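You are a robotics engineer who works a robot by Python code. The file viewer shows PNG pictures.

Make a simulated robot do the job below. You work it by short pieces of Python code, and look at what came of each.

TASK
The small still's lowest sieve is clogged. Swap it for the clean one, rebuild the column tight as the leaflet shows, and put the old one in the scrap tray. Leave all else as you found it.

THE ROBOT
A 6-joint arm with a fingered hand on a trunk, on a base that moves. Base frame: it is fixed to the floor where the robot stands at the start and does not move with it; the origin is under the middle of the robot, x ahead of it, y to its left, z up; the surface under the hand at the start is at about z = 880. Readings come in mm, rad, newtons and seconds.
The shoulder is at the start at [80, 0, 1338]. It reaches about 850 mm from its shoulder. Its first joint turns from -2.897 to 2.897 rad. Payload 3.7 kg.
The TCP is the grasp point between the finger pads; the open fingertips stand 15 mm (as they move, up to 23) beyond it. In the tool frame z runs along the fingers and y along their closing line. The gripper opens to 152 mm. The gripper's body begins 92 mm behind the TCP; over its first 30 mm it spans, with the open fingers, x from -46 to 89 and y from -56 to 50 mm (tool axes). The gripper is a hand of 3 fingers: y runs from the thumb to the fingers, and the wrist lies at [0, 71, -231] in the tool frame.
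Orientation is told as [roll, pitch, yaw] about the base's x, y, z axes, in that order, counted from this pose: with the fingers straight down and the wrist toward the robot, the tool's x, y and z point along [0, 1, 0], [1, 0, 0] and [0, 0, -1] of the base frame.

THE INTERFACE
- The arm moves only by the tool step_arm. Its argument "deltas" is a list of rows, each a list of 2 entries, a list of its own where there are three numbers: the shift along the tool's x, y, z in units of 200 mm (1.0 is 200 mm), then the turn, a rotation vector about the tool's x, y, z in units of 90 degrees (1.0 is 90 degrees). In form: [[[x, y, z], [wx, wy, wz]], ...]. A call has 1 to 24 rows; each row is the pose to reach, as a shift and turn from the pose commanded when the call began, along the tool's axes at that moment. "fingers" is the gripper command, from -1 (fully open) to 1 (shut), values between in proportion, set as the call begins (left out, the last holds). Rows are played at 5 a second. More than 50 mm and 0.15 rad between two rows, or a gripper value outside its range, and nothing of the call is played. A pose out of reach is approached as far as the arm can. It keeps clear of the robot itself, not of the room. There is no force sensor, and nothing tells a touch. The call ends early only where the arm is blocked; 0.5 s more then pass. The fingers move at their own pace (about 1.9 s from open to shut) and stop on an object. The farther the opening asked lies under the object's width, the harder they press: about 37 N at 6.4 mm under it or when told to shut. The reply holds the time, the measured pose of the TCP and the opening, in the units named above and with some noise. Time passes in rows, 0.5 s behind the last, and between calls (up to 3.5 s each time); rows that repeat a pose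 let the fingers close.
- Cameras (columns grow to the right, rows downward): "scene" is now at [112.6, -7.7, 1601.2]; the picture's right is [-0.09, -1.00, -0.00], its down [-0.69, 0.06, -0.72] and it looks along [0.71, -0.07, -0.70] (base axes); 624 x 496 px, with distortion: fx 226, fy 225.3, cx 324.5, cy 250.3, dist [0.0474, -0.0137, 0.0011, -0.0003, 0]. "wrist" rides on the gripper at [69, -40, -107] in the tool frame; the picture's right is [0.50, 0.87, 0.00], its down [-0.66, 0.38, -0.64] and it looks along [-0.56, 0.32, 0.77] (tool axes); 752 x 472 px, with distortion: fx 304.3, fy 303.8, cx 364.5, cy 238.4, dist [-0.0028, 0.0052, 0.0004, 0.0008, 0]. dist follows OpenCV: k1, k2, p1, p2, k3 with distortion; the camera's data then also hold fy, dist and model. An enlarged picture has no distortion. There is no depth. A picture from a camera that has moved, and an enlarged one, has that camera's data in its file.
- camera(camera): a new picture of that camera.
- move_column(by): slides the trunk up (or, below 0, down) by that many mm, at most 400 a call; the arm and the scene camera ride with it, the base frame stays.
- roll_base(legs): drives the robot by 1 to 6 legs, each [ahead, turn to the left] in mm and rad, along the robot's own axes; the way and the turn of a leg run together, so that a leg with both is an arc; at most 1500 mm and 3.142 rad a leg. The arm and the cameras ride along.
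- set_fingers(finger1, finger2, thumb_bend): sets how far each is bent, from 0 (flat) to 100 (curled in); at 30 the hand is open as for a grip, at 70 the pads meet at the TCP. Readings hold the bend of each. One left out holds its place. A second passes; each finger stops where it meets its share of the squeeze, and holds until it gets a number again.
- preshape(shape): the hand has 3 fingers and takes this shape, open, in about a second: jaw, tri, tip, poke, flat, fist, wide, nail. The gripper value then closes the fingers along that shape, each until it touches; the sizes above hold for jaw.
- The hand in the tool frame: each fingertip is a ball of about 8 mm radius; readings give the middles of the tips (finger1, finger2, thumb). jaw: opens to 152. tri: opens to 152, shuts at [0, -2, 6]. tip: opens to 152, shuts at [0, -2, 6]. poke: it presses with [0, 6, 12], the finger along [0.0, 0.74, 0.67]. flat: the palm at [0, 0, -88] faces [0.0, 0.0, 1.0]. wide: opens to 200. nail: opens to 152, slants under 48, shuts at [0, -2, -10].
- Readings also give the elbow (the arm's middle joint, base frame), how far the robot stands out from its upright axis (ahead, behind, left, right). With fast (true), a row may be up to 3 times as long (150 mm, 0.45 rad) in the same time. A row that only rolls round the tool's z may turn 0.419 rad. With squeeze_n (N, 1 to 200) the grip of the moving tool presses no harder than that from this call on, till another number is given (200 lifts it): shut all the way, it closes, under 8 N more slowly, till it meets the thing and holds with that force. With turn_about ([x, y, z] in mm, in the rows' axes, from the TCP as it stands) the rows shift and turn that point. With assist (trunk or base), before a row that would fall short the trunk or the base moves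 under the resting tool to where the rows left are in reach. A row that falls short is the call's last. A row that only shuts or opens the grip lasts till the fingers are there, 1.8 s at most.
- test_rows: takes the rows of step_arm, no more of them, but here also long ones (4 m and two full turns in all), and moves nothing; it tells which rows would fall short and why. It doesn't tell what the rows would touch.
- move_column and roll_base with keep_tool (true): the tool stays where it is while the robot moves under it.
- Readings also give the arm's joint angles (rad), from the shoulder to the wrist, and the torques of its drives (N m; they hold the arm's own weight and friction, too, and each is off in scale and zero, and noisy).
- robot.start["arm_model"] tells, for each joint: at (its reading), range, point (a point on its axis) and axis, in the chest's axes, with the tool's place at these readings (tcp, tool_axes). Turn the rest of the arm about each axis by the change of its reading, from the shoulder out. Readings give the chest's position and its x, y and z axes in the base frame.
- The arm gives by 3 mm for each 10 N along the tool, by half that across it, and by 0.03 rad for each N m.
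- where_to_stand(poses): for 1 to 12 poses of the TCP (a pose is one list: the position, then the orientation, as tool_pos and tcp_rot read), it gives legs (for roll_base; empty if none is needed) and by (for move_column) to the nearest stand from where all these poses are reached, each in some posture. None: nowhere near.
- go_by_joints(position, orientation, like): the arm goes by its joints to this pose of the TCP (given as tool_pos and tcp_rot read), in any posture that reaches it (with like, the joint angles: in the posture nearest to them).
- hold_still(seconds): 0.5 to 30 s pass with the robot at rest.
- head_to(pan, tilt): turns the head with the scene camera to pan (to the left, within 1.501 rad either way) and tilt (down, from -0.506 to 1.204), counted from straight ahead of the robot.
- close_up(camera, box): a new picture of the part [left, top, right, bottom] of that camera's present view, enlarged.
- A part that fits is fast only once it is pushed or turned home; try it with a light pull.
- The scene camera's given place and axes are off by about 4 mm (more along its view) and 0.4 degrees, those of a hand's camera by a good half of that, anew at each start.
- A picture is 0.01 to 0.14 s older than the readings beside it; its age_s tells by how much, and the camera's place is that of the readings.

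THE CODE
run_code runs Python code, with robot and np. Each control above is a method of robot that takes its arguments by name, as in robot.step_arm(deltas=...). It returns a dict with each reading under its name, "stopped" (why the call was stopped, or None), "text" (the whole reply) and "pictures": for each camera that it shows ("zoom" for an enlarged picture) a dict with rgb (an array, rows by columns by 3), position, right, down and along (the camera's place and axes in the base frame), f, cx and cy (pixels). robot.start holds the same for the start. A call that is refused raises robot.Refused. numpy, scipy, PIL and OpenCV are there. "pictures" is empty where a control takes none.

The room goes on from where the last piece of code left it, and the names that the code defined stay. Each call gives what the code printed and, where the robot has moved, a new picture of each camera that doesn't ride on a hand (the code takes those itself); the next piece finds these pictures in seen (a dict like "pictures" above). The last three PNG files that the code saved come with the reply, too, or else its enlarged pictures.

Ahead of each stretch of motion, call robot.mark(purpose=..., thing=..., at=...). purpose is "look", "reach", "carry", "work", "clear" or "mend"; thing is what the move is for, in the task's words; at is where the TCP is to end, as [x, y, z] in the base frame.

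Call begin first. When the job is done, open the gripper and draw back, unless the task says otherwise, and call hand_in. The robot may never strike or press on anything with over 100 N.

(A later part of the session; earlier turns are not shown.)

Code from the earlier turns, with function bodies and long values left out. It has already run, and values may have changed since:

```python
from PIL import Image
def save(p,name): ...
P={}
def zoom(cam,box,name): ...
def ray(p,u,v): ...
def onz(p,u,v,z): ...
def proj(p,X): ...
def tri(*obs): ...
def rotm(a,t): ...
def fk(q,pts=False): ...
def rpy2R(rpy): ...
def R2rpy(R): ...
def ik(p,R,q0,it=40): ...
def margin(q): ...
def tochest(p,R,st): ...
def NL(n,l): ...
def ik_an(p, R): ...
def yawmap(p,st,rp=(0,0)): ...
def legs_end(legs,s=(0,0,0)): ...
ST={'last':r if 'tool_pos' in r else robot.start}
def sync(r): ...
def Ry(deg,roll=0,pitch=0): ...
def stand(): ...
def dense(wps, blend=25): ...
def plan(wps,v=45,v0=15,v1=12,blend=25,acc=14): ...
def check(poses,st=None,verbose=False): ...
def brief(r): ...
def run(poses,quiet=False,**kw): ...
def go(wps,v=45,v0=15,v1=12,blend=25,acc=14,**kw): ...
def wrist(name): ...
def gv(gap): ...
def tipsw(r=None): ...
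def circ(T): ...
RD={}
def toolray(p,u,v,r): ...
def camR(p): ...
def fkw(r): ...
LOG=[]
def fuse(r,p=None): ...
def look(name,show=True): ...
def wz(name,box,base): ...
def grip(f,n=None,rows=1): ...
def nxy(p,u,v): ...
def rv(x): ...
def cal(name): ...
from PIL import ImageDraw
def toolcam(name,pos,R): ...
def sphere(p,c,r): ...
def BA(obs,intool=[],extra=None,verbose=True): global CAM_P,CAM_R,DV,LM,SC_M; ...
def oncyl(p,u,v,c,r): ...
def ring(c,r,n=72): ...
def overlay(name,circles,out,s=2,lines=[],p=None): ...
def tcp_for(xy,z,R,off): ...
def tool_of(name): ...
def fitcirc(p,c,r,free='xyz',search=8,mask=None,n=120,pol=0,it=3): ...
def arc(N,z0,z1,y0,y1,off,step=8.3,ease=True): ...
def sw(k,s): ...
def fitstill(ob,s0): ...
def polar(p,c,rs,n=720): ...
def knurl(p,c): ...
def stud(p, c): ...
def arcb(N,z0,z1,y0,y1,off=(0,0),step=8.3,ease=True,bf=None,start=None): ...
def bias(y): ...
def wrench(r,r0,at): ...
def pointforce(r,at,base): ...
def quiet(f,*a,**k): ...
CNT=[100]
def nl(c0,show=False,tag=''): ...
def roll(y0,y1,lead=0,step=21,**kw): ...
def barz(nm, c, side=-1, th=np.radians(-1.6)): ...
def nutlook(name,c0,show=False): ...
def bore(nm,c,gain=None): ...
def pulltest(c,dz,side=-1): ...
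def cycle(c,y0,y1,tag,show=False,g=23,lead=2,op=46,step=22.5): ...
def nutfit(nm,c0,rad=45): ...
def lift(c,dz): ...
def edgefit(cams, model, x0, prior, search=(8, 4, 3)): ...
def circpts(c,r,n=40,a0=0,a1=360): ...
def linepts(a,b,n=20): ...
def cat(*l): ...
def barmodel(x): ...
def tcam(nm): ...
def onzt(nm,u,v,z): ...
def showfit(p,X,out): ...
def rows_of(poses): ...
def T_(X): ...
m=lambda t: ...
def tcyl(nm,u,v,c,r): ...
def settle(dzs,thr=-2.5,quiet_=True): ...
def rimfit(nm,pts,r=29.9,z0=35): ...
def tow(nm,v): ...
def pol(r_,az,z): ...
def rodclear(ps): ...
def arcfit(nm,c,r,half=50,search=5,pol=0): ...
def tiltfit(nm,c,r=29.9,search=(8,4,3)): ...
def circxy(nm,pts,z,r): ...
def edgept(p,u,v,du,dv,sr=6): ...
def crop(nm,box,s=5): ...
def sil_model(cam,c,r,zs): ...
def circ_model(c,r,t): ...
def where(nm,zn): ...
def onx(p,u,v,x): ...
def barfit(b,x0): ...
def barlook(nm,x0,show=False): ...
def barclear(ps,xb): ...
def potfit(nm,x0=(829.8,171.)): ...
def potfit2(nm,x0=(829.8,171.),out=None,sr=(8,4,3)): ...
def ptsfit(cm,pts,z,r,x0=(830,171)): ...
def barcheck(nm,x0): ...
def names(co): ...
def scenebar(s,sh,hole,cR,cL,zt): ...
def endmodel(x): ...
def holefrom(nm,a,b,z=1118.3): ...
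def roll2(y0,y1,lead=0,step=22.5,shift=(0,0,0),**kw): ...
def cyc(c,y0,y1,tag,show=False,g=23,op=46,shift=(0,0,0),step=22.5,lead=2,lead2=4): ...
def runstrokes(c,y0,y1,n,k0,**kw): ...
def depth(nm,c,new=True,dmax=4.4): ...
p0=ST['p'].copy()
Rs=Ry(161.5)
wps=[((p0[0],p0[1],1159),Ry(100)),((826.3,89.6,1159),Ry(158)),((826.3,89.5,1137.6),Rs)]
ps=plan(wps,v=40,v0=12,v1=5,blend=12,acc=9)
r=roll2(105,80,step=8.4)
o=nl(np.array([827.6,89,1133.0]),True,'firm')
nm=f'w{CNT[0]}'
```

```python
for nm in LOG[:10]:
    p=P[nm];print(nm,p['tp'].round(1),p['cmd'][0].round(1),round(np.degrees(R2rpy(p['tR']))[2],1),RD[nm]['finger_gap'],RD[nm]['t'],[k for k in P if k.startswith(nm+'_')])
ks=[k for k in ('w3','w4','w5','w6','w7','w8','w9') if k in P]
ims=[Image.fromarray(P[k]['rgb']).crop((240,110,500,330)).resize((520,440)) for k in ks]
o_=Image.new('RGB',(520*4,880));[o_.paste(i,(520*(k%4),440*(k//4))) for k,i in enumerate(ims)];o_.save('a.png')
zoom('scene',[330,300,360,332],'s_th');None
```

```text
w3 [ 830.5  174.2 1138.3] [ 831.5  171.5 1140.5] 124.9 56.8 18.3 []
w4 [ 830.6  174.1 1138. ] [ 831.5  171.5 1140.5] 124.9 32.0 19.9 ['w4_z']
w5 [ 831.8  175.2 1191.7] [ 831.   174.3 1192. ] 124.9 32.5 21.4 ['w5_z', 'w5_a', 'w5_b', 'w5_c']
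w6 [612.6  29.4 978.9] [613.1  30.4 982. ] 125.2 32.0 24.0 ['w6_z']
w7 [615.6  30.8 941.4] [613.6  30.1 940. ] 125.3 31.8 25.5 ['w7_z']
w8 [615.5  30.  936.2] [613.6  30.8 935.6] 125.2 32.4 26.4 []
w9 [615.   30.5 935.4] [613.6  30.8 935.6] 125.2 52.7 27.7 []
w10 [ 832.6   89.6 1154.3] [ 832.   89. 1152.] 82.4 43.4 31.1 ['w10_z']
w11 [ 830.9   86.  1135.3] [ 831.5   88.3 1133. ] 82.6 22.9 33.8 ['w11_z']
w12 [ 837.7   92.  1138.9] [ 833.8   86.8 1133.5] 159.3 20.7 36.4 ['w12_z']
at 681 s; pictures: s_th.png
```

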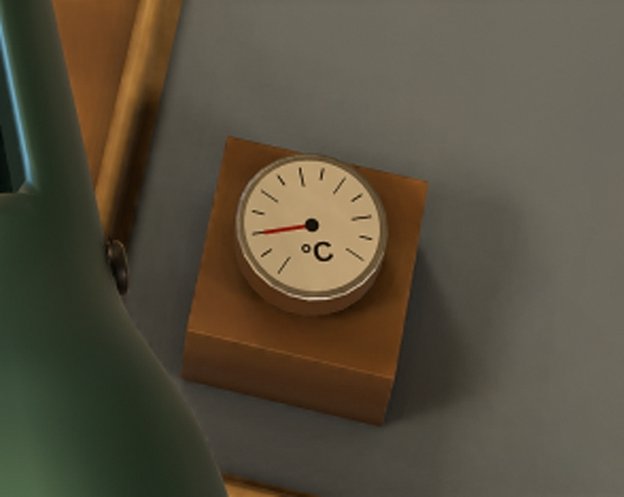

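View /workdir/runs/start0/a.png

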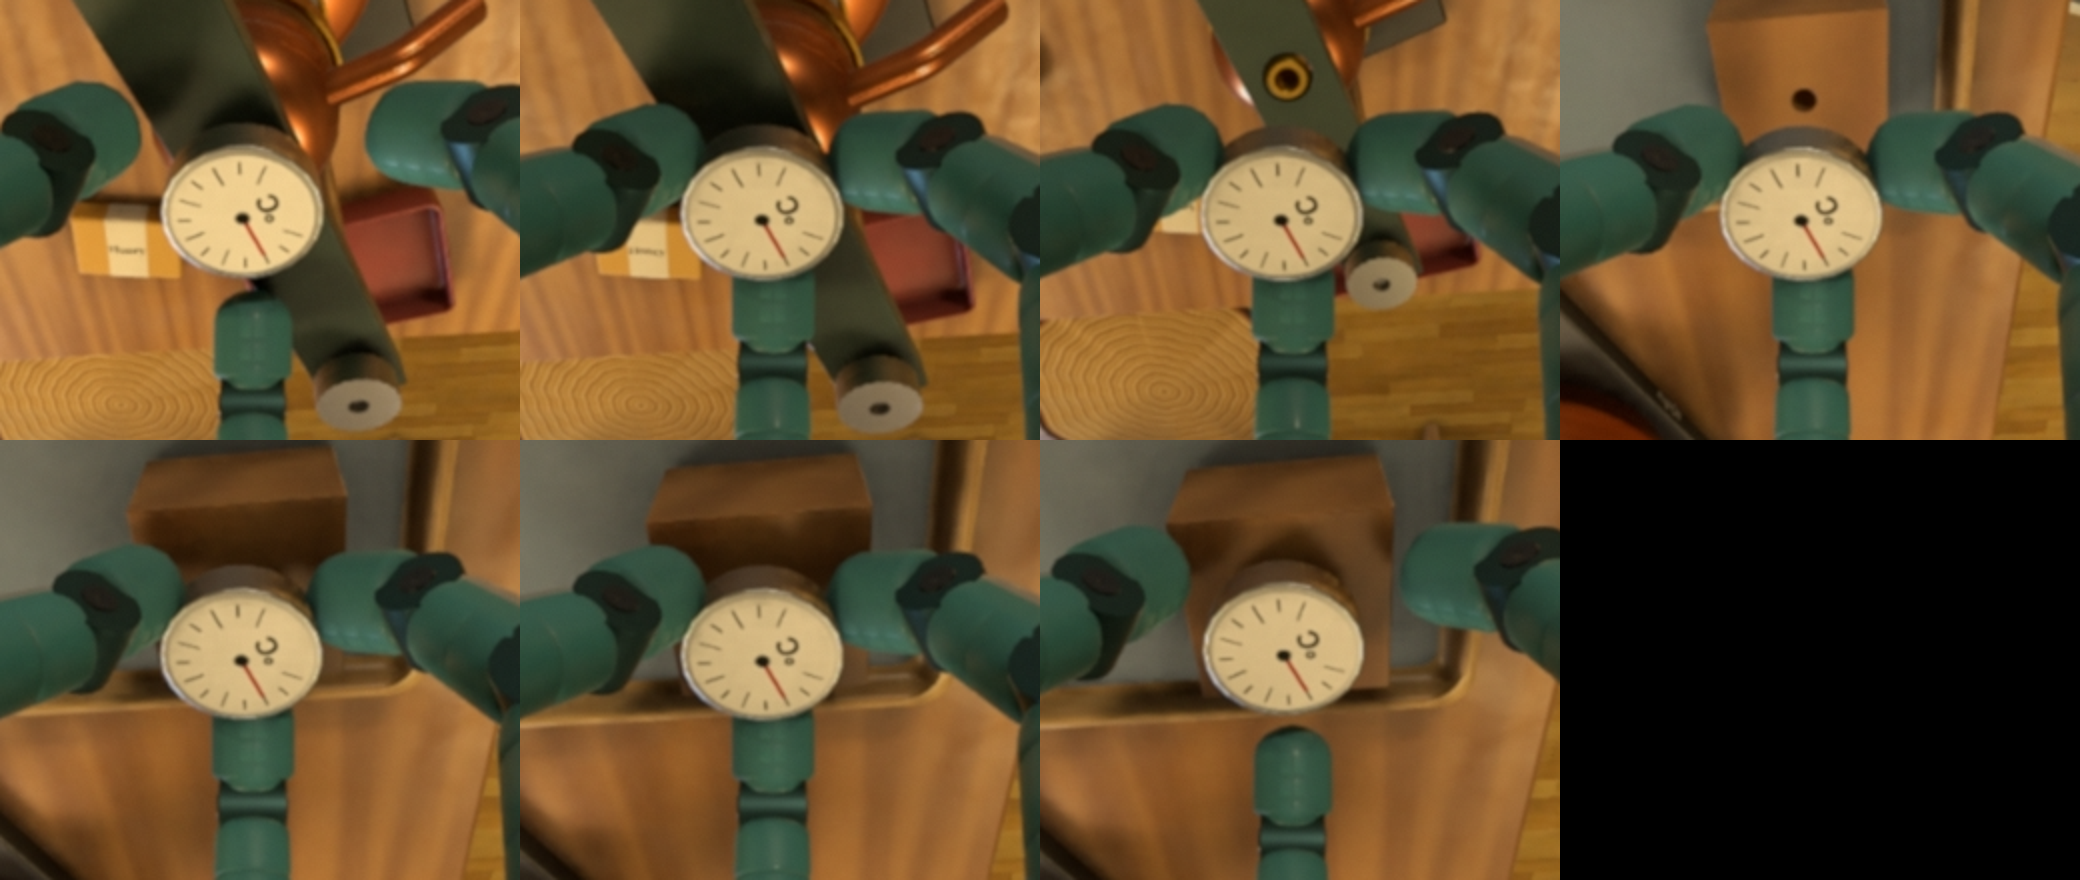

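```python
p0=ST['p'].copy();Rt=Ry(125)
wps=[((p0[0]+0.5,p0[1]-0.5,1157),Ry(93)),((785,68,1153),Ry(106)),((660,38,1030),Ry(121)),((614.5,31,980),Rt),((613.8,30.5,955),Rt)]
ps=plan(wps,v=47,v0=12,v1=7,blend=18,acc=14);print(len(ps),check(ps))
for p_,R_ in ps: print(p_.round(0),round(np.degrees(R2rpy(R_))[2],1),check([(p_,R_)]))
assert check(ps)>0.01
robot.mark(purpose='reach',thing='thermometer',at=[615,30,935])
r=run([(p0,ST['R'])]*2+ps,fingers=gv(54))
look('w360',False);wz('w360_z',[290,130,440,270],'w360')
zoom('scene',[268,222,338,296],'s360');None
```

```text
12 0.031
[ 826.   90. 1140.] 82.1 0.031
[ 826.   90. 1147.] 86.6 0.05
[ 823.   88. 1156.] 93.5 0.075
[ 799.   75. 1154.] 101.6 0.088
[ 770.   64. 1138.] 107.8 0.113
[ 737.   57. 1106.] 111.7 0.164
[ 704.   49. 1074.] 115.7 0.237
[ 672.   41. 1041.] 119.6 0.334
[ 640.   35. 1008.] 122.8 0.451
[618.  31. 982.] 124.8 0.554
[614.  31. 962.] 125.0 0.58
[614.  30. 955.] 125.0 0.591
t 684.9 stopped None pos [614.3, 29.4, 956.0] rot [ -0.17   0.29 125.02] gap 54.3 bend [56.0, 56.0, 55.0] 
  tips [[29.8, 17.1, 6.2], [-31.2, 17.2, 6.0], [-0.1, -34.6, 5.7]] 
  q [0.215, -0.016, 0.0, 1.904, -0.468, -1.36, -2.412] tq [0.99, 7.64, 0.94, 5.55, -0.58, 0.48, 0.42] chest [208.9, 146.0, 1480.1]
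w360 fused [613.858  29.318 956.012] cmd [613.8  30.5 955. ] dev [ 0.058 -1.182  1.012] spread [0.64  0.205 0.093] rot dev [-0.113 -0.247 -0.027] 
   tip circle (array([614.331,  29.937, 950.047]), 34.86394145752732) in tool (array([-0.728,  0.259,  5.967]), 34.86479833587514)
at 685 s; pictures: scene, w360_z.png, s360.png
```

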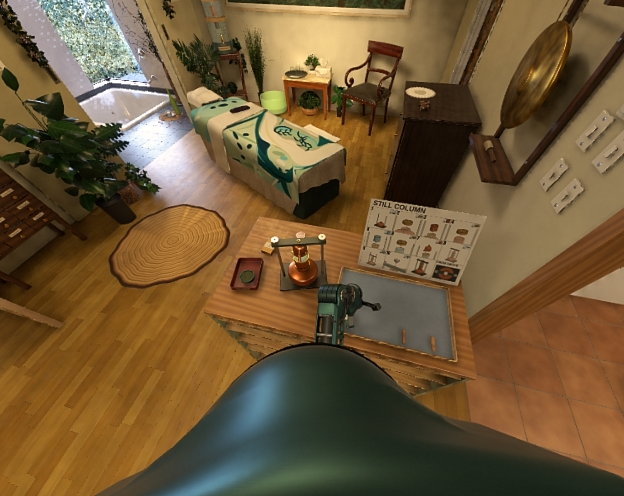

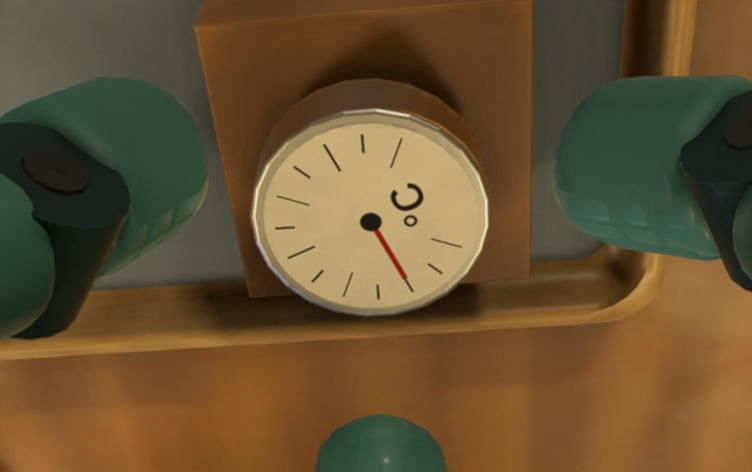

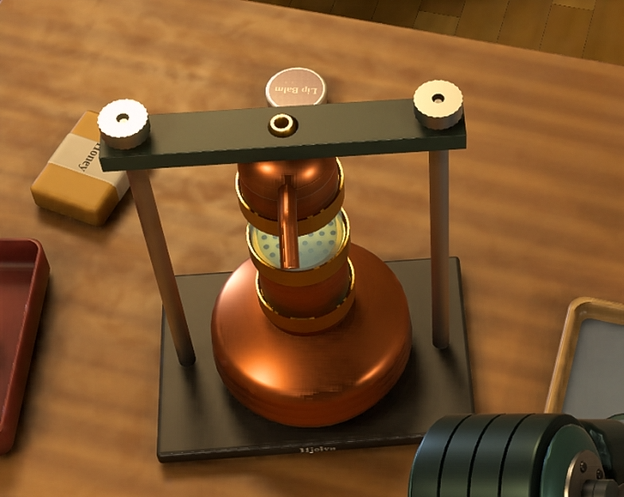

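```python
print(tri((cal('w360_z'),371,222),(cal('s_th'),312,225)))
tcz=tcam('w360_z')
for z in (21,22,23,24,25):
    c_=onz(tcz,371,222,z);f_=fitcirc(tcz,c_,17.4,'xyr',search=6,mask=lambda t:np.abs((t-150+180)%360-180)<110);print(z,c_.round(2),f_,tow('w360',c_).round(1))
t4=tcam('w4_z');save(P['w4_z'],'a.png');save(P['w5_z'],'b.png')
print([ (k,P[k]['f']) for k in ('w5_a','w5_b','w5_c')])
```

```text
(array([615.017,  27.464, 933.747]), [0.07, 0.07])
21 [ 0.94 -2.46 21.  ] (array([ 0.891, -2.652, 21.   , 17.12 ]), 0.29, 1.0) [614.6  26.7 935. ]
22 [ 0.39 -2.15 22.  ] (array([ 0.337, -2.346, 22.   , 17.251]), 0.41, 1.0) [614.9  27.3 934. ]
23 [-0.16 -1.85 23.  ] (array([-0.198, -2.043, 23.   , 17.386]), 0.39, 1.0) [615.1  27.8 933. ]
24 [-0.71 -1.55 24.  ] (array([-0.754, -1.745, 24.   , 17.518]), 0.44, 1.0) [615.4  28.4 932. ]
25 [-1.26 -1.24 25.  ] (array([-1.304, -1.442, 25.   , 17.653]), 0.48, 1.0) [615.7  29.  931. ]
[('w5_a', 2201.4), ('w5_b', 2204.1), ('w5_c', 2386.1)]
at 685 s; pictures: a.png, b.png
```

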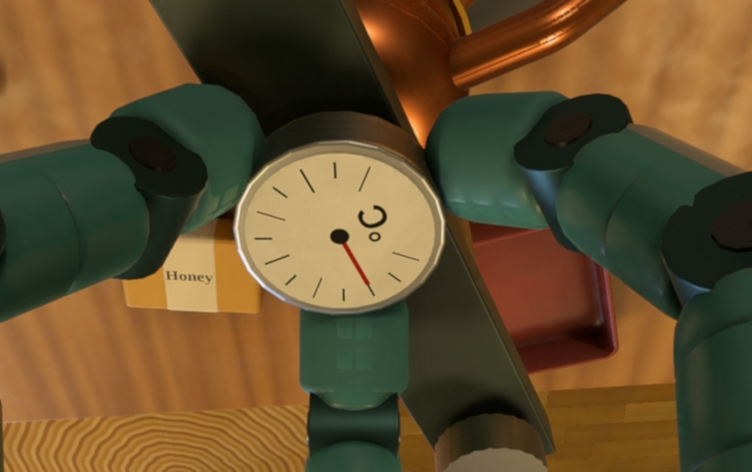

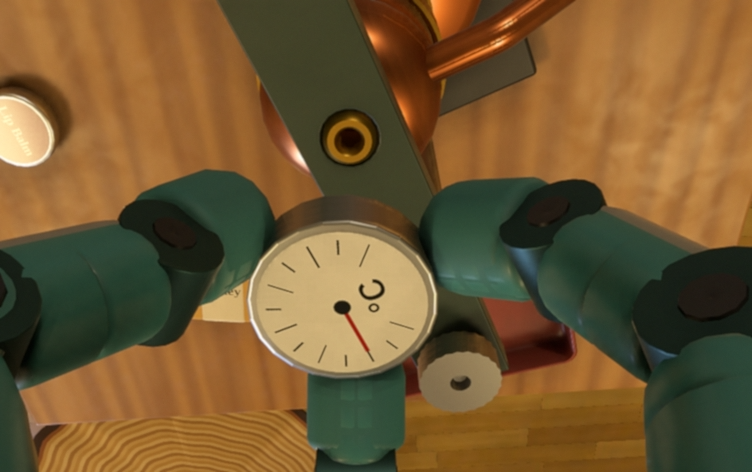

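```python
p0=ST['p'].copy();q=p0+[0.4,-0.5,-20.0]
r=run([(np.r_[q[:2],948],Rt),(np.r_[q[:2],939.5],Rt),(q,Rt)],quiet=True)
r=grip(1,12,rows=3)
def dial(nm,x0):
    look(nm,False);wz(nm+'_z',[290,130,440,270],nm);tcz=tcam(nm+'_z')
    f_=fitcirc(tcz,np.array(x0,float),17.3,'xyz',search=10,mask=lambda t:np.abs((t-150+180)%360-180)<125);print('dial in tool',f_,'world',tow(nm,f_[0]).round(1));return f_[0]
xd=dial('w361',[0,-1.3,2])
```

```text
t 687.7 stopped None pos [613.1, 28.1, 937.1] rot [ -0.17   0.4  125.02] gap 33.0 bend [63.0, 62.0, 60.0] 
  tips [[19.6, 11.1, 6.0], [-21.7, 12.3, 6.0], [-0.5, -25.9, 6.1]] 
  q [0.216, -0.026, 0.0, 1.841, -0.475, -1.293, -2.381] tq [0.93, 7.94, 1.44, 4.8, -0.37, 0.48, 0.38] chest [208.5, 146.1, 1480.0]
w361 fused [612.933  28.878 937.208] cmd [614.2  30.  935. ] dev [-1.267 -1.122  2.208] spread [0.476 0.557 0.326] rot dev [-0.179 -0.295  0.048] 
   tip circle (array([614.96 ,  28.507, 931.181]), 24.483392533572744) in tool (array([-1.432, -1.434,  6.033]), 24.48342551550747)
dial in tool (array([-1.367, -2.32 ,  3.036, 17.3  ]), 0.54, 0.83) world [615.4  27.8 934.2]
at 688 s; pictures: scene, w361_z.png
```

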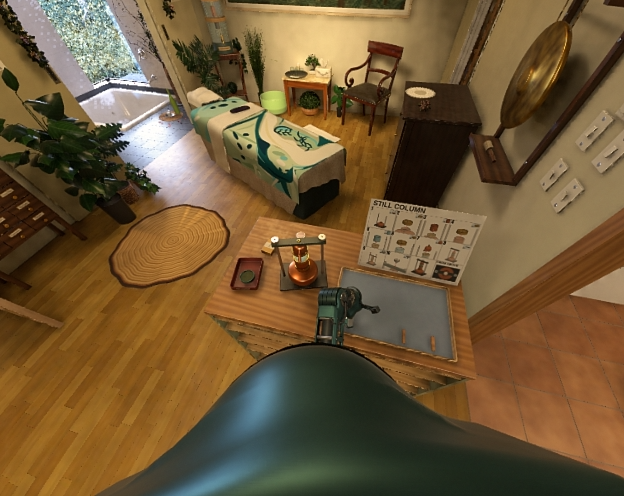

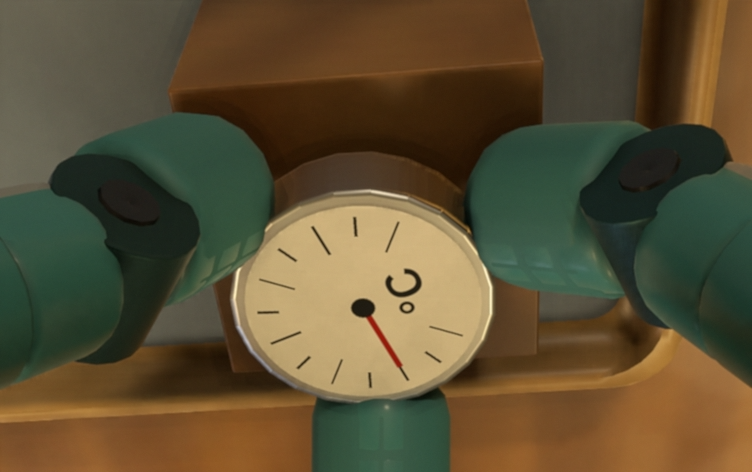

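```python
p0=ST['p'].copy();NZ=np.array([830.8,171.4]);ph=tcp_for(NZ,1175,Rt,xd[:2])-[1.3,-0.8,0];print(ph)
wps=[((p0[0],p0[1],985),Rt),((745,125,1160),Rt),((805,163,1180),Rt),(ph,Rt)]
ps=plan(wps,v=46,v0=8,v1=7,blend=22,acc=11);print(len(ps),check(ps))
for p_,R_ in ps: print(p_.round(0),check([(p_,R_)]))
assert check(ps)>0.01
robot.mark(purpose='carry',thing='thermometer',at=[829,172,1141])
r=run(ps)
xd=dial('w362',xd[:3]);wz('w362_n',[335,130,400,185],'w362');zoom('scene',[285,215,320,255],'s362');None
```

```text
[ 827.05   173.316 1175.   ]
13 0.071
[614.  30. 942.] 0.613
[614.  30. 960.] 0.582
[618.  33. 985.] 0.54
[ 636.   46. 1014.] 0.429
[ 659.   63. 1045.] 0.321
[ 682.   80. 1076.] 0.227
[ 706.   96. 1107.] 0.151
[ 729.  113. 1138.] 0.092
[ 755.  132. 1163.] 0.071
[ 785.  150. 1173.] 0.1
[ 807.  164. 1179.] 0.135
[ 821.  171. 1176.] 0.174
[ 827.  173. 1175.] 0.191
t 691.5 stopped None pos [828.2, 170.7, 1176.8] rot [ -0.17   0.4  125.02] gap 33.4 bend [63.0, 62.0, 60.0] 
  tips [[17.6, 11.0, 5.9], [-19.9, 12.8, 4.6], [-0.3, -24.7, 5.6]] 
  q [-0.157, 0.829, 0.0, 1.4, -0.644, -1.817, -2.311] tq [0.12, 18.62, 1.93, 4.41, -0.51, 0.48, 0.42] chest [208.7, 146.1, 1480.0]
w362 fused [ 828.311  171.09  1177.265] cmd [ 827.05   173.316 1175.   ] dev [ 1.261 -2.227  2.265] spread [0.723 0.586 0.364] rot dev [-0.179 -0.359  0.038] 
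   tip circle (array([ 830.745,  170.787, 1171.903]), 23.137077436948395) in tool (array([-1.799, -1.611,  5.367]), 23.137478530036642)
dial in tool (array([-1.316, -2.537,  2.404, 17.3  ]), 0.44, 0.78) world [ 830.9  169.8 1174.9]
at 692 s; pictures: scene, w362_z.png, w362_n.png, s362.png
```

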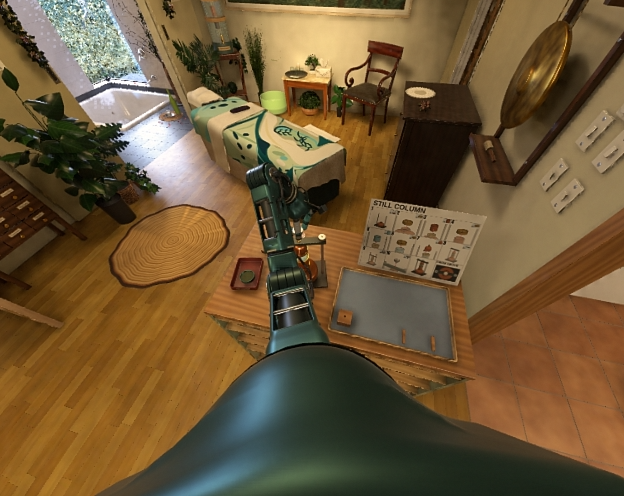

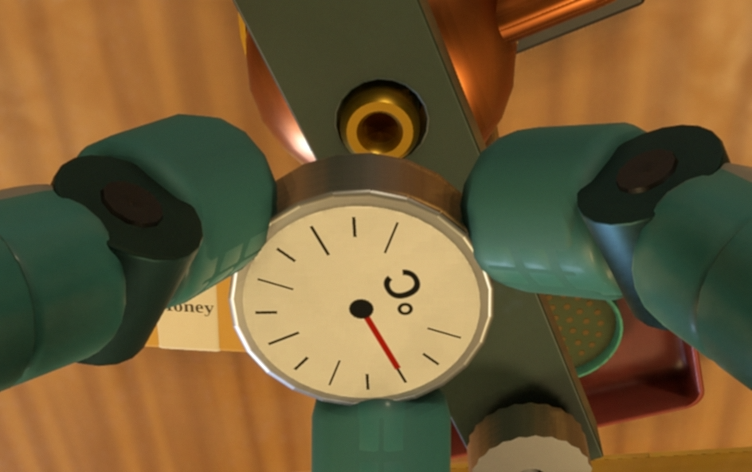

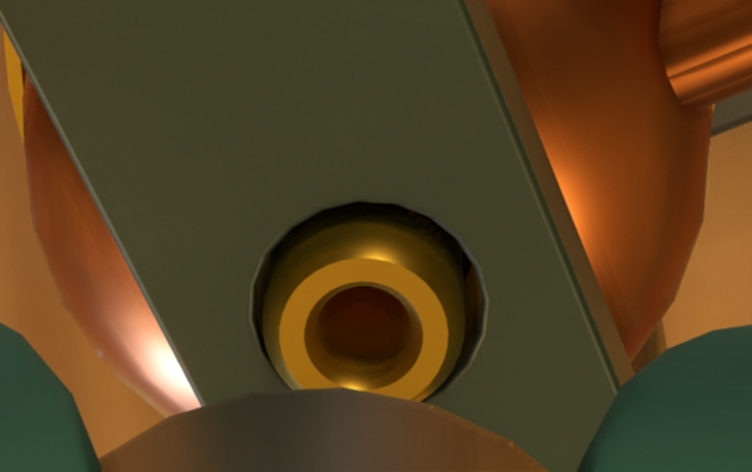

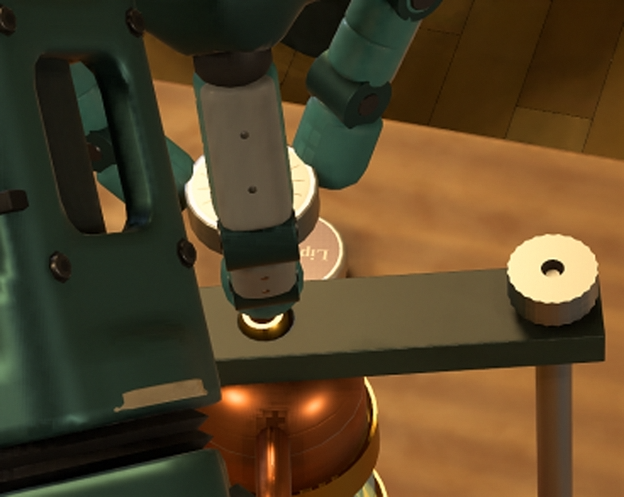

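```python
cn=cal('w362_n')
for z in (1120,1121,1122):
    print(z,fitcirc(cn,onz(cn,363,335,z),5.85,'xyr',search=8,mask=lambda t:np.abs((t-245+180)%360-180)<125))
print(fitcirc(cn,onz(cn,369,305,1118.2),7.9,'xyz',search=8,mask=lambda t:np.abs((t-245+180)%360-180)<110))
print('hub',onz(cal('w362_z'),361,308,1174.9),'dial',tow('w362',xd).round(2),'stem tip',tow('w362',xd[:3]+[0,0,28]).round(2))
# the same pair in the picture from when it came out of the nozzle
c5=cal('w5_z');t5=tcam('w5_z');d5=fitcirc(t5,onz(t5,342,308,0.7),17.3,'xyz',search=8,mask=lambda t:np.abs((t-150+180)%360-180)<125);print(d5,tow('w5',d5[0]),onz(c5,348,141,1121))
```

```text
1120 (array([ 830.131,  172.782, 1120.   ,    5.843]), 0.19, 0.98)
1121 (array([ 829.9  ,  172.316, 1121.   ,    5.805]), 0.23, 0.98)
1122 (array([ 829.673,  171.848, 1122.   ,    5.768]), 0.24, 0.98)
(array([ 828.8  ,  170.692, 1121.128,    7.9  ]), 0.48, 0.97)
hub [ 830.731  169.577 1174.9  ] dial [ 830.86  169.76 1174.88] stem tip [ 831.04  169.67 1146.88]
(array([ 1.686, -4.157, -1.218, 17.3  ]), 0.26, 1.0) [ 832.764  170.79  1192.968] [ 832.432  170.657 1121.   ]
at 692 s; pictures: none, as the robot has not moved
```

```python
cs_=cal('s362');print('scene: dial',onz(cs_,253.5,197,1174.9),'nozzle',onz(cs_,263,316,1121))
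p0=ST['p'].copy();q=p0+[-0.7,2.2,-23.0]
r=run([(np.r_[q[:2],1168],Rt),(np.r_[q[:2],1157],Rt),(q,Rt)])
xd=dial('w363',xd[:3]);zoom('scene',[285,215,320,255],'s363')
def baredges(nm):
    cz=cal(nm+'_z');c0_=cal(nm)
    def mdl(x):
        X,T=cat(linepts([-60,14.08,0],[-16,14.08,0],24),linepts([-45,-14.08,0],[-16,-14.08,0],18));Rm=rv([0,0,np.radians(88.36)]);return X@Rm.T+[x[0],171,1118.2],T@Rm.T
    a=edgefit([cz,c0_],mdl,np.array([829.8]),np.array([3.]),search=(6,3))
    n_=[fitcirc(c0_,np.array(c_),12.76,'xy',search=3) for c_ in ([827.6,89,1133],)]
    print(nm,'bar x',a,'right nut',n_,'dial',tow(nm,xd).round(2))
baredges('w362');baredges('w363');save(P['w363'],'a.png')
```

```text
scene: dial [ 825.119  169.769 1174.9  ] nozzle [ 828.439  171.852 1121.   ]
t 692.6 stopped None pos [826.8, 173.6, 1153.7] rot [ -0.17   0.4  125.02] gap 33.4 bend [63.0, 62.0, 60.0] 
  tips [[17.6, 11.0, 5.9], [-19.9, 12.8, 4.6], [-0.3, -24.7, 5.6]] 
  q [-0.162, 0.791, 0.0, 1.379, -0.639, -1.773, -2.271] tq [0.58, 17.35, 0.92, 5.6, -0.57, 0.36, 0.37] chest [208.7, 146.2, 1480.0]
w363 fused [ 826.57   173.928 1153.69 ] cmd [ 826.35   175.516 1152.   ] dev [ 0.22  -1.588  1.69 ] spread [0.189 0.275 0.315] rot dev [-0.188 -0.349  0.001] 
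   tip circle (array([ 829.004,  173.623, 1148.328]), 23.137167263009797) in tool (array([-1.799, -1.611,  5.367]), 23.137478530036642)
dial in tool (array([-1.36 , -2.566,  2.398, 17.3  ]), 0.48, 0.78) world [ 829.2  172.6 1151.3]
w362 bar x (array([829.107]), 0.51, 0.8, 49) right nut [(array([ 827.398,   89.354, 1133.   ,   12.76 ]), 0.25, 0.57)] dial [ 830.91  169.76 1174.89]
w363 bar x (array([828.77]), 0.39, 0.76, 58) right nut [(array([ 826.888,   89.274, 1133.   ,   12.76 ]), 0.25, 0.53)] dial [ 829.17  172.6  1151.31]
at 693 s; pictures: scene, w363_z.png, s363.png, a.png
```

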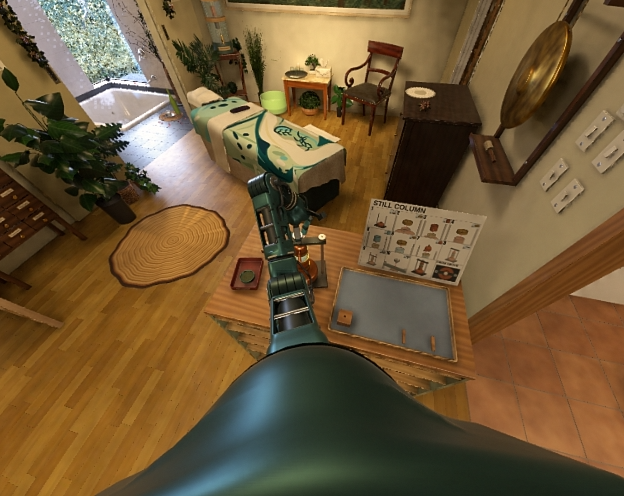

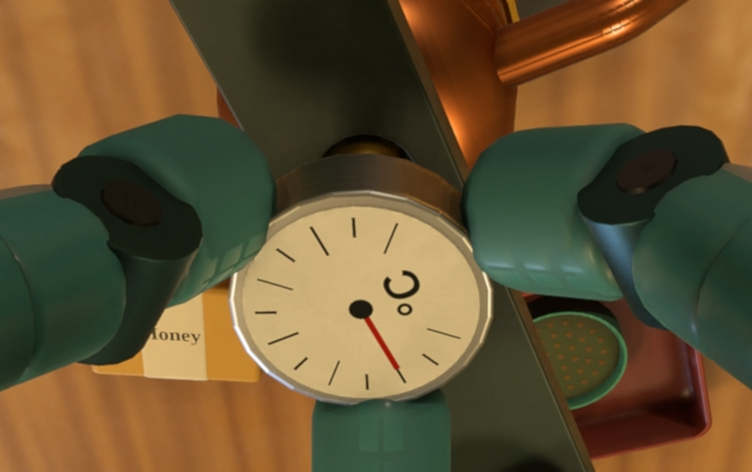

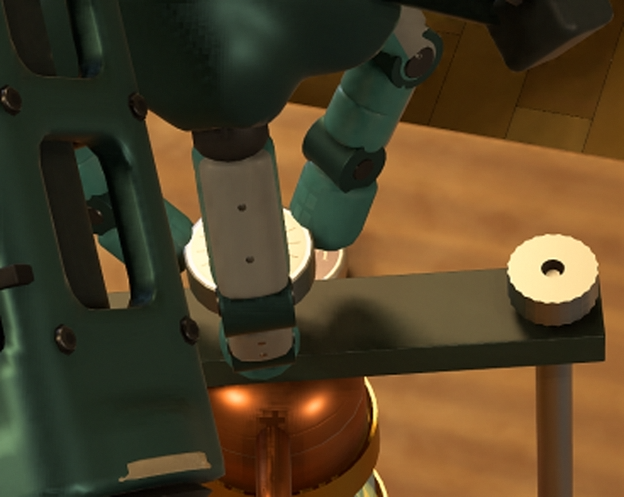

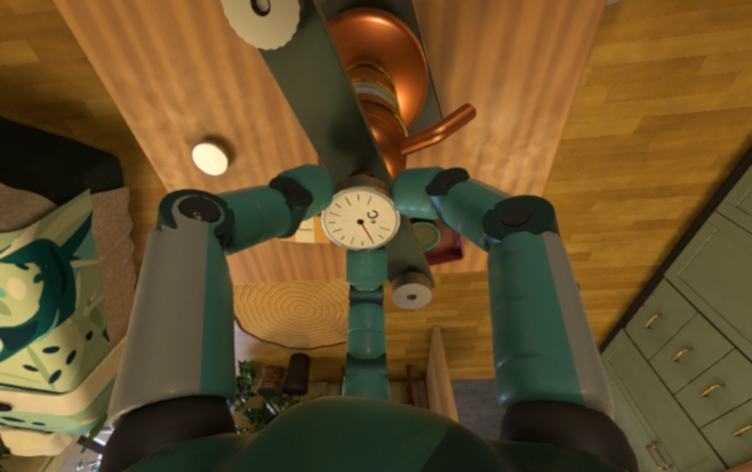

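```python
p0=ST['p'].copy();B0=np.array(ST['last']['joint torques']);z0=P['w363']['tp'][2];xd0=xd.copy()
r=run([(p0+[0.3,-0.3,-2],Rt),(p0+[0.3,-0.3,-4.5],Rt),(p0+[0.3,-0.3,-7],Rt)],quiet=True);F=pointforce(r,tipsw().mean(0),B0)[0];print('F',F.round(1))
xd=dial('w364',xd[:3])
if F[2]>-3.5 and xd0[2]-xd[2]<0.9 and z0-P['w364']['tp'][2]>5.5:
    r=run([(p0+[0.3,-0.3,-10],Rt),(p0+[0.3,-0.3,-12.5],Rt),(p0+[0.3,-0.3,-14.2],Rt)],quiet=True);F=pointforce(r,tipsw().mean(0),B0)[0];print('F',F.round(1))
    xd=dial('w365',xd[:3])
zoom('scene',[285,215,320,255],'s365');None
```

```text
F [ 0.8  2.5 -5.4]
w364 fused [ 826.94   172.791 1149.076] cmd [ 826.65   175.216 1145.   ] dev [ 0.29  -2.425  4.076] spread [0.521 0.259 0.499] rot dev [-0.31  -0.447 -0.067] 
   tip circle (array([ 829.383,  172.472, 1143.715]), 23.137280250450257) in tool (array([-1.799, -1.611,  5.367]), 23.137478530036642)
dial in tool (array([-1.177, -2.774,  2.188, 17.3  ]), 0.61, 0.8) world [ 829.5  171.2 1146.9]
at 694 s; pictures: scene, w364_z.png, s365.png
```

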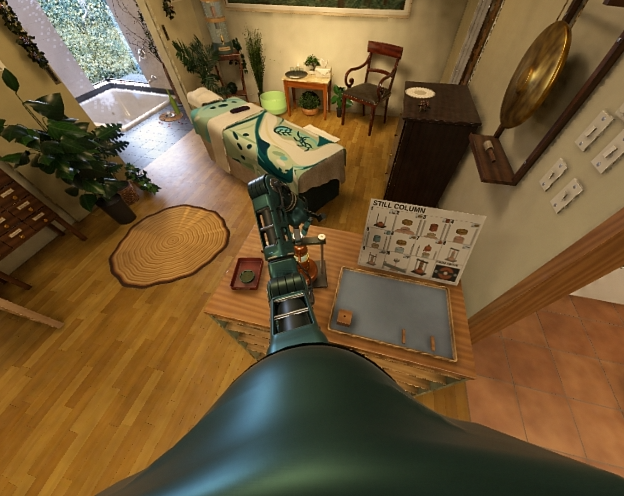

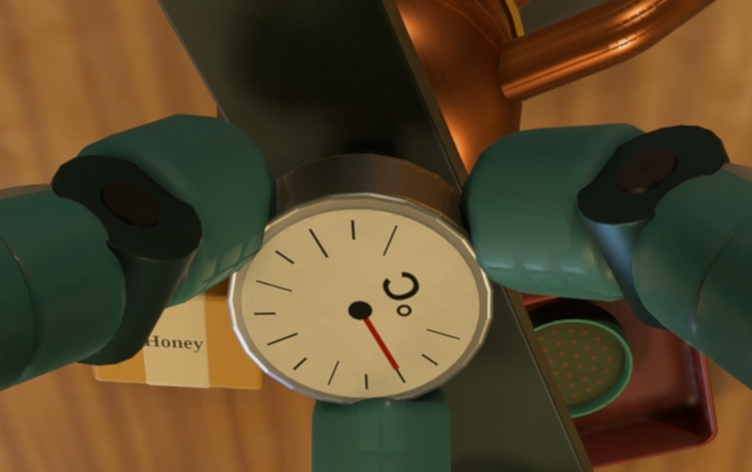

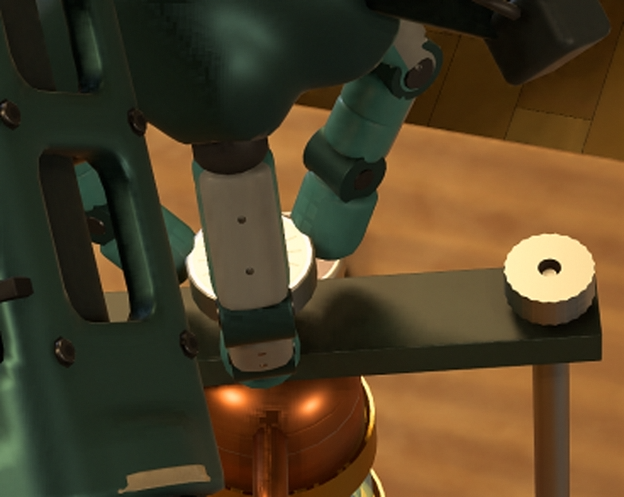

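```python
p1=ST['p'].copy()
r=run([(p1+[-0.2,-1.4,0.3],Rt),(p1+[-0.2,-1.4,0],Rt)],quiet=True);F=pointforce(r,tipsw().mean(0),B0)[0];print('F',F.round(1))
xd=dial('w366',xd[:3]);zoom('scene',[285,215,320,255],'s366');None
```

```text
F [ 0.5  0.7 -5.1]
w366 fused [ 826.949  172.613 1148.934] cmd [ 826.45   173.816 1145.   ] dev [ 0.499 -1.204  3.934] spread [0.555 0.494 0.422] rot dev [-0.211 -0.452 -0.02 ] 
   tip circle (array([ 829.092,  171.769, 1144.142]), 23.73581898424958) in tool (array([-1.25 , -1.883,  4.8  ]), 23.73613803257159)
dial in tool (array([-1.351, -2.583,  2.191, 17.3  ]), 0.58, 0.78) world [ 829.6  171.3 1146.8]
at 695 s; pictures: scene, w366_z.png, s366.png
```

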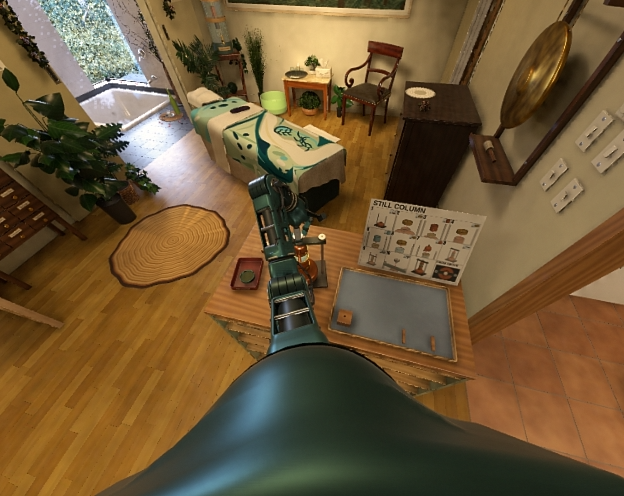

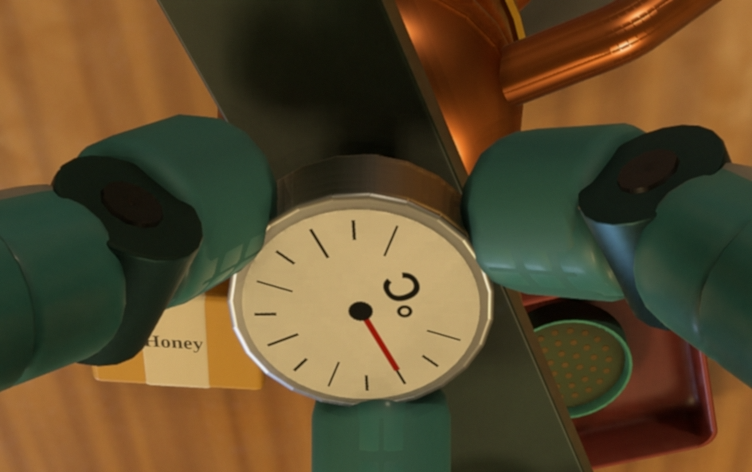

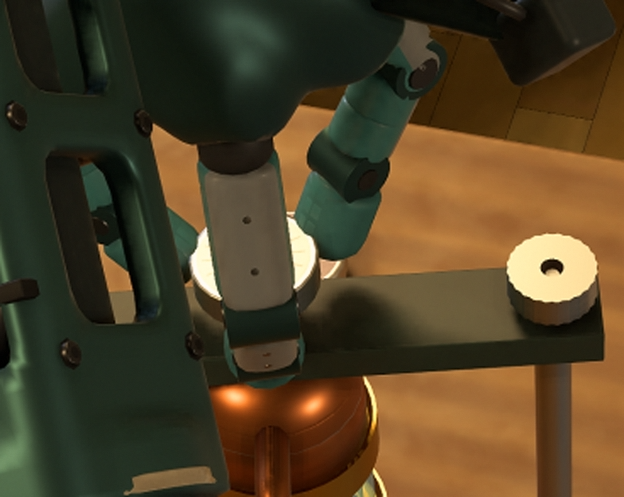

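```python
ks=list(P.keys());print(ks[:ks.index('w10')+1])
for k in ('w5_a','w5_b','w5_c'): save(P[k],k+'.png')
for nm in ('w3','w4','w5','w6','w7','w8','w9'): print(nm,RD[nm]['joint torques'],RD[nm]['joint angles'])
```

```text
['w0', 's0_top', 's0_bot', 's0_mid', 's0_scrap', 's0_block', 's0_stick', 's0', 's0_table', 'w0_sieve', 'floor', 's1', 's1_still', 's1_leaf', 'w1', 'w1_top', 'w1_still', 'w1_block', 's1_mat', 's1_scrap', 'w2', 'w2_z', 'w2_nutR', 's2_mat', 'w3', 'w4', 'w4_z', 'w5', 'w5_z', 's_leaf10', 'w5_a', 'w5_b', 'w5_c', 'w6', 'w6_z', 'w7', 'w7_z', 'w8', 'w9', 'w10']
w3 [1.08, 16.9, 1.3, 4.17, -0.41, 0.31, 0.41] [-0.161, 0.787, 0.0, 1.332, -0.632, -1.737, -2.243]
w4 [1.42, 18.63, 0.74, 5.15, -0.57, 0.53, 0.34] [-0.161, 0.787, 0.0, 1.332, -0.632, -1.737, -2.243]
w5 [1.28, 17.73, 1.0, 3.76, -0.31, 0.47, 0.29] [-0.164, 0.869, 0.0, 1.379, -0.651, -1.841, -2.321]
w6 [0.41, 7.76, 0.9, 5.46, -0.54, 0.48, 0.4] [0.213, -0.003, 0.0, 1.981, -0.461, -1.44, -2.457]
w7 [1.04, 8.28, 1.26, 4.84, -0.23, 0.53, 0.4] [0.206, -0.021, 0.0, 1.857, -0.476, -1.314, -2.386]
w8 [0.69, 9.14, 1.27, 5.33, -0.26, 0.76, 0.5] [0.208, -0.021, 0.0, 1.834, -0.478, -1.297, -2.377]
w9 [0.49, 7.62, 1.47, 5.53, -0.33, 0.5, 0.34] [0.208, -0.023, 0.0, 1.833, -0.478, -1.293, -2.375]
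at 695 s; pictures: w5_a.png, w5_b.png, w5_c.png
```

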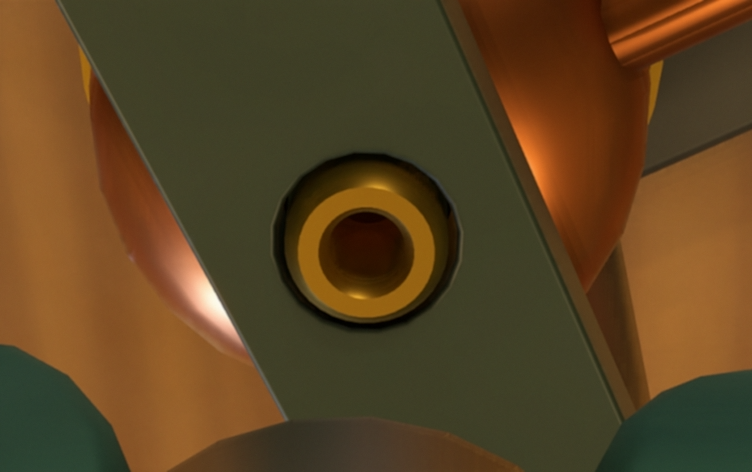

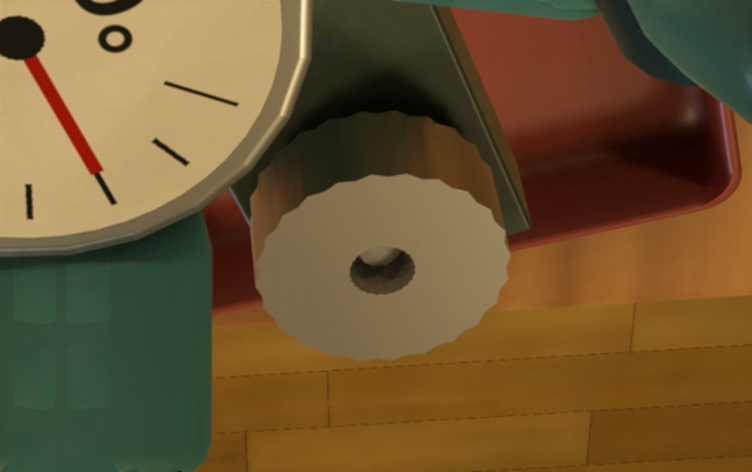

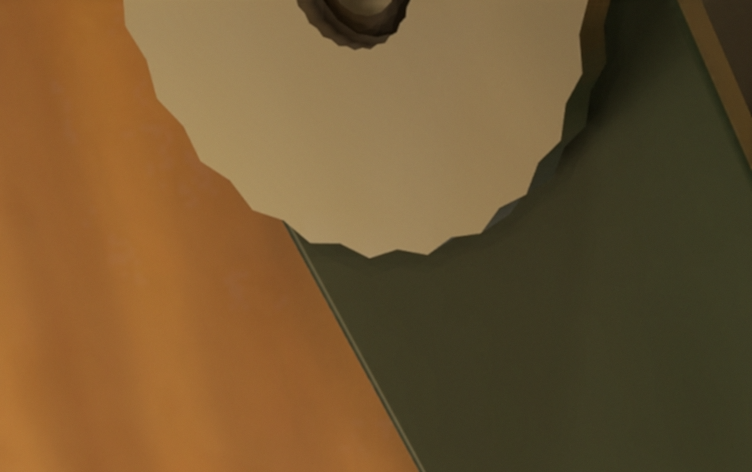

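```python
for k in ('s_leaf10','w1_top','w2_z'): save(P[k],k+'.png')
```

```text
at 695 s; pictures: s_leaf10.png, w1_top.png, w2_z.png
```

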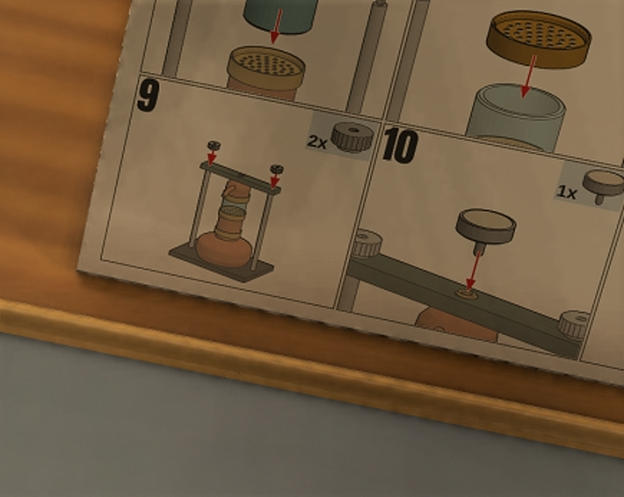

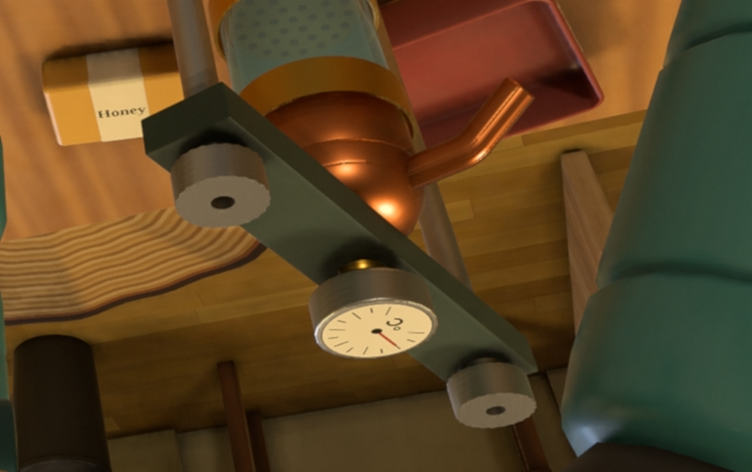

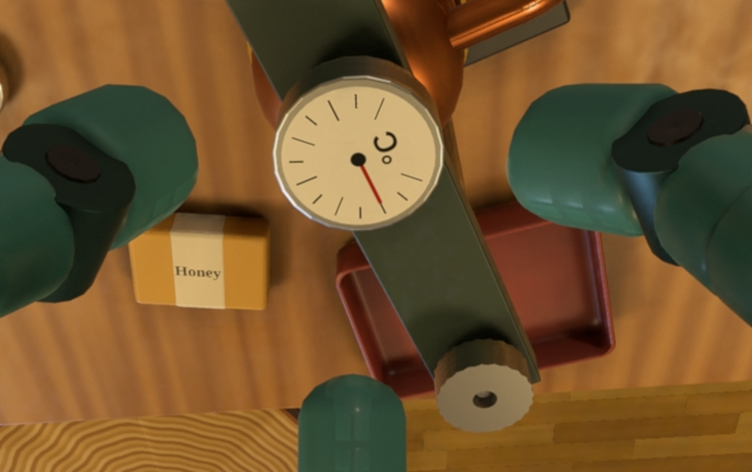

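```python
def dialmodel(x):
    X,T=cat(circ_model([0,0,0],17.3,np.linspace(150-125,150+125,90)),circ_model([0,0,x[5]],17.3,np.linspace(330-38,330+38,30)))
    Rm=rv([x[3],x[4],0]);return X@Rm.T+x[:3],T@Rm.T
res={}
for nm,x0 in (('w4',[1.7,-4,-1.2]),('w5',[1.7,-4,-1.2]),('w7',[1.7,-4,-1.2]),('w360',[0,-2.2,22.5]),('w361',[-1.4,-2.3,3]),('w362',[-1.3,-2.5,2.4]),('w363',[-1.3,-2.5,2.4]),('w366',[-1.3,-2.5,2.2])):
    x=edgefit([tcam(nm+'_z')],dialmodel,np.r_[x0,0,0,10],np.array([3,3,3,.1,.1,2]),search=(8,4,3,2));res[nm]=x[0]
    tip=x[0][:3]+rv([x[0][3],x[0][4],0])@[0,0,26]
    print(nm,x[0][:3].round(2),'tilt',np.degrees(x[0][3:5]).round(1),'h',x[0][5].round(1),x[1:],'top',tow(nm,x[0]).round(1),'tip',tow(nm,tip).round(1))
showfit(tcam('w366_z'),dialmodel(res['w366'])[0],'a.png');showfit(tcam('w5_z'),dialmodel(res['w5'])[0],'b.png')
baredges('w366')
```

```text
w4 [ 1.95 -4.14 -0.92] tilt [3.3 3.5] h 10.2 (0.46, 0.93, 120) top [ 831.4  169.6 1139. ] tip [ 830.9  167.4 1113.1]
w5 [ 1.7  -4.17 -1.02] tilt [-0.6 -0.8] h 10.5 (0.23, 1.0, 118) top [ 832.8  170.8 1192.8] tip [ 832.9  171.1 1166.8]
w7 [ 1.01 -3.81  0.03] tilt [0.4 0.7] h 10.8 (0.27, 1.0, 119) top [617.   27.2 941.4] tip [616.9  26.8 915.4]
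w360 [ 0.16 -2.19 22.39] tilt [ 0.6 -0.3] h 11.2 (0.26, 1.0, 120) top [615.1  27.4 933.6] tip [615.4  27.2 907.6]
w361 [-1.43 -2.23  2.83] tilt [1.4 1.1] h 11.3 (0.45, 0.94, 120) top [615.4  27.9 934.4] tip [615.5  27.  908.4]
w362 [-1.31 -2.53  2.3 ] tilt [0.2 0.5] h 11.0 (0.46, 0.95, 119) top [ 830.8  169.8 1175. ] tip [ 830.9  169.5 1149. ]
w363 [-1.28 -2.62  2.18] tilt [0.2 0.7] h 11.0 (0.46, 0.91, 120) top [ 829.1  172.5 1151.5] tip [ 829.1  172.2 1125.5]
w366 [-1.31 -2.64  1.89] tilt [0.2 1. ] h 11.0 (0.39, 0.97, 119) top [ 829.6  171.2 1147.1] tip [ 829.4  170.8 1121.1]
w366 bar x (array([829.12]), 0.38, 0.73, 60) right nut [(array([ 827.249,   89.08 , 1133.   ,   12.76 ]), 0.27, 0.56)] dial [ 829.55  171.26 1146.77]
at 695 s; pictures: a.png, b.png
```

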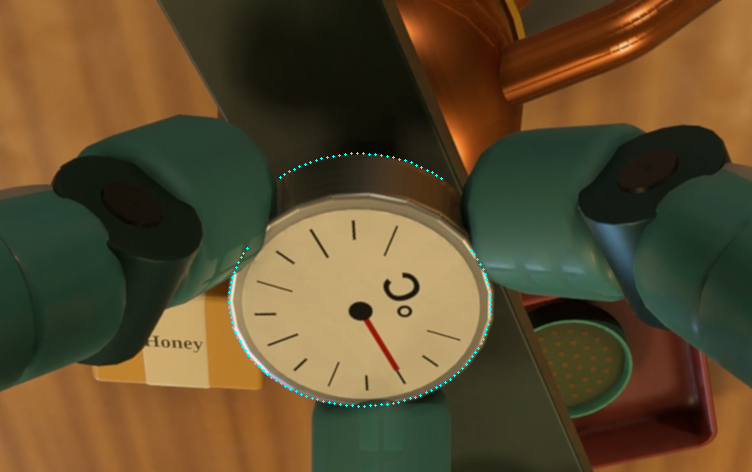

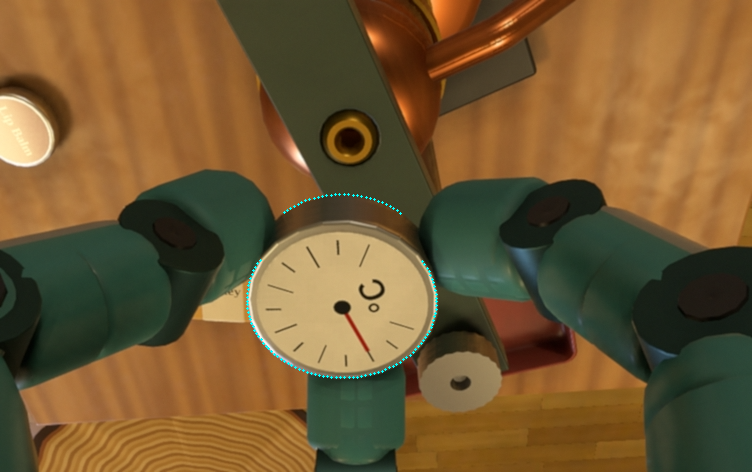

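```python
zoom('scene',[292,228,312,246],'s367d');zoom('scene',[312,228,332,246],'s367n')
c6=cal('s360');nut0=fitcirc(c6,onz(c6,438,98,1133),12.76,'xy',search=4,mask=lambda t:np.abs((t+180)%360-180)<115);nz0=fitcirc(c6,onz(c6,282,122,1121),5.85,'xy',search=3,pol=-1);print(nut0,nz0,nz0[0][:2]-nut0[0][:2])
c7=cal('s367n');nut1=fitcirc(c7,nut0[0][:3],12.76,'xy',search=10,mask=lambda t:np.abs((t+180)%360-180)<115);print(nut1)
c8=cal('s367d');d1=fitcirc(c8,np.array([828.5,171,1146.9]),17.3,'xy',search=10,mask=lambda t:(np.abs(t-72)<26)|(np.abs(t-288)<26),n=360);print(d1,d1[0][:2]-nut1[0][:2])
showfit(c8,circ_model(d1[0][:3],17.3,np.linspace(0,360,60))[0],'a.png');showfit(c7,circ_model(nut1[0][:3],12.76,np.linspace(0,360,60))[0],'b.png')
im=Image.fromarray(c6['rgb']).crop((240,70,480,150)).resize((1440,480),Image.BICUBIC);dr=ImageDraw.Draw(im)
for c_,r_2 in ((nut0[0][:3],12.76),(nz0[0][:3],5.85)):
    for u in (proj(c6,circ_model(c_,r_2,np.linspace(0,360,40))[0])+0.5-[240,70])*6: dr.ellipse([u[0]-1,u[1]-1,u[0]+1,u[1]+1],fill='cyan')
im.save('c.png')
```

```text
(array([ 827.404,   89.449, 1133.   ,   12.76 ]), 0.23, 1.0) (array([ 829.722,  172.205, 1121.   ,    5.85 ]), 0.23, 1.0) [ 2.318 82.756]
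(array([ 827.213,   89.115, 1133.   ,   12.76 ]), 0.28, 1.0)
(array([ 826.81 ,  172.268, 1146.9  ,   17.3  ]), 1.31, 0.58) [-0.403 83.153]
at 695 s; pictures: a.png, b.png, c.png
```

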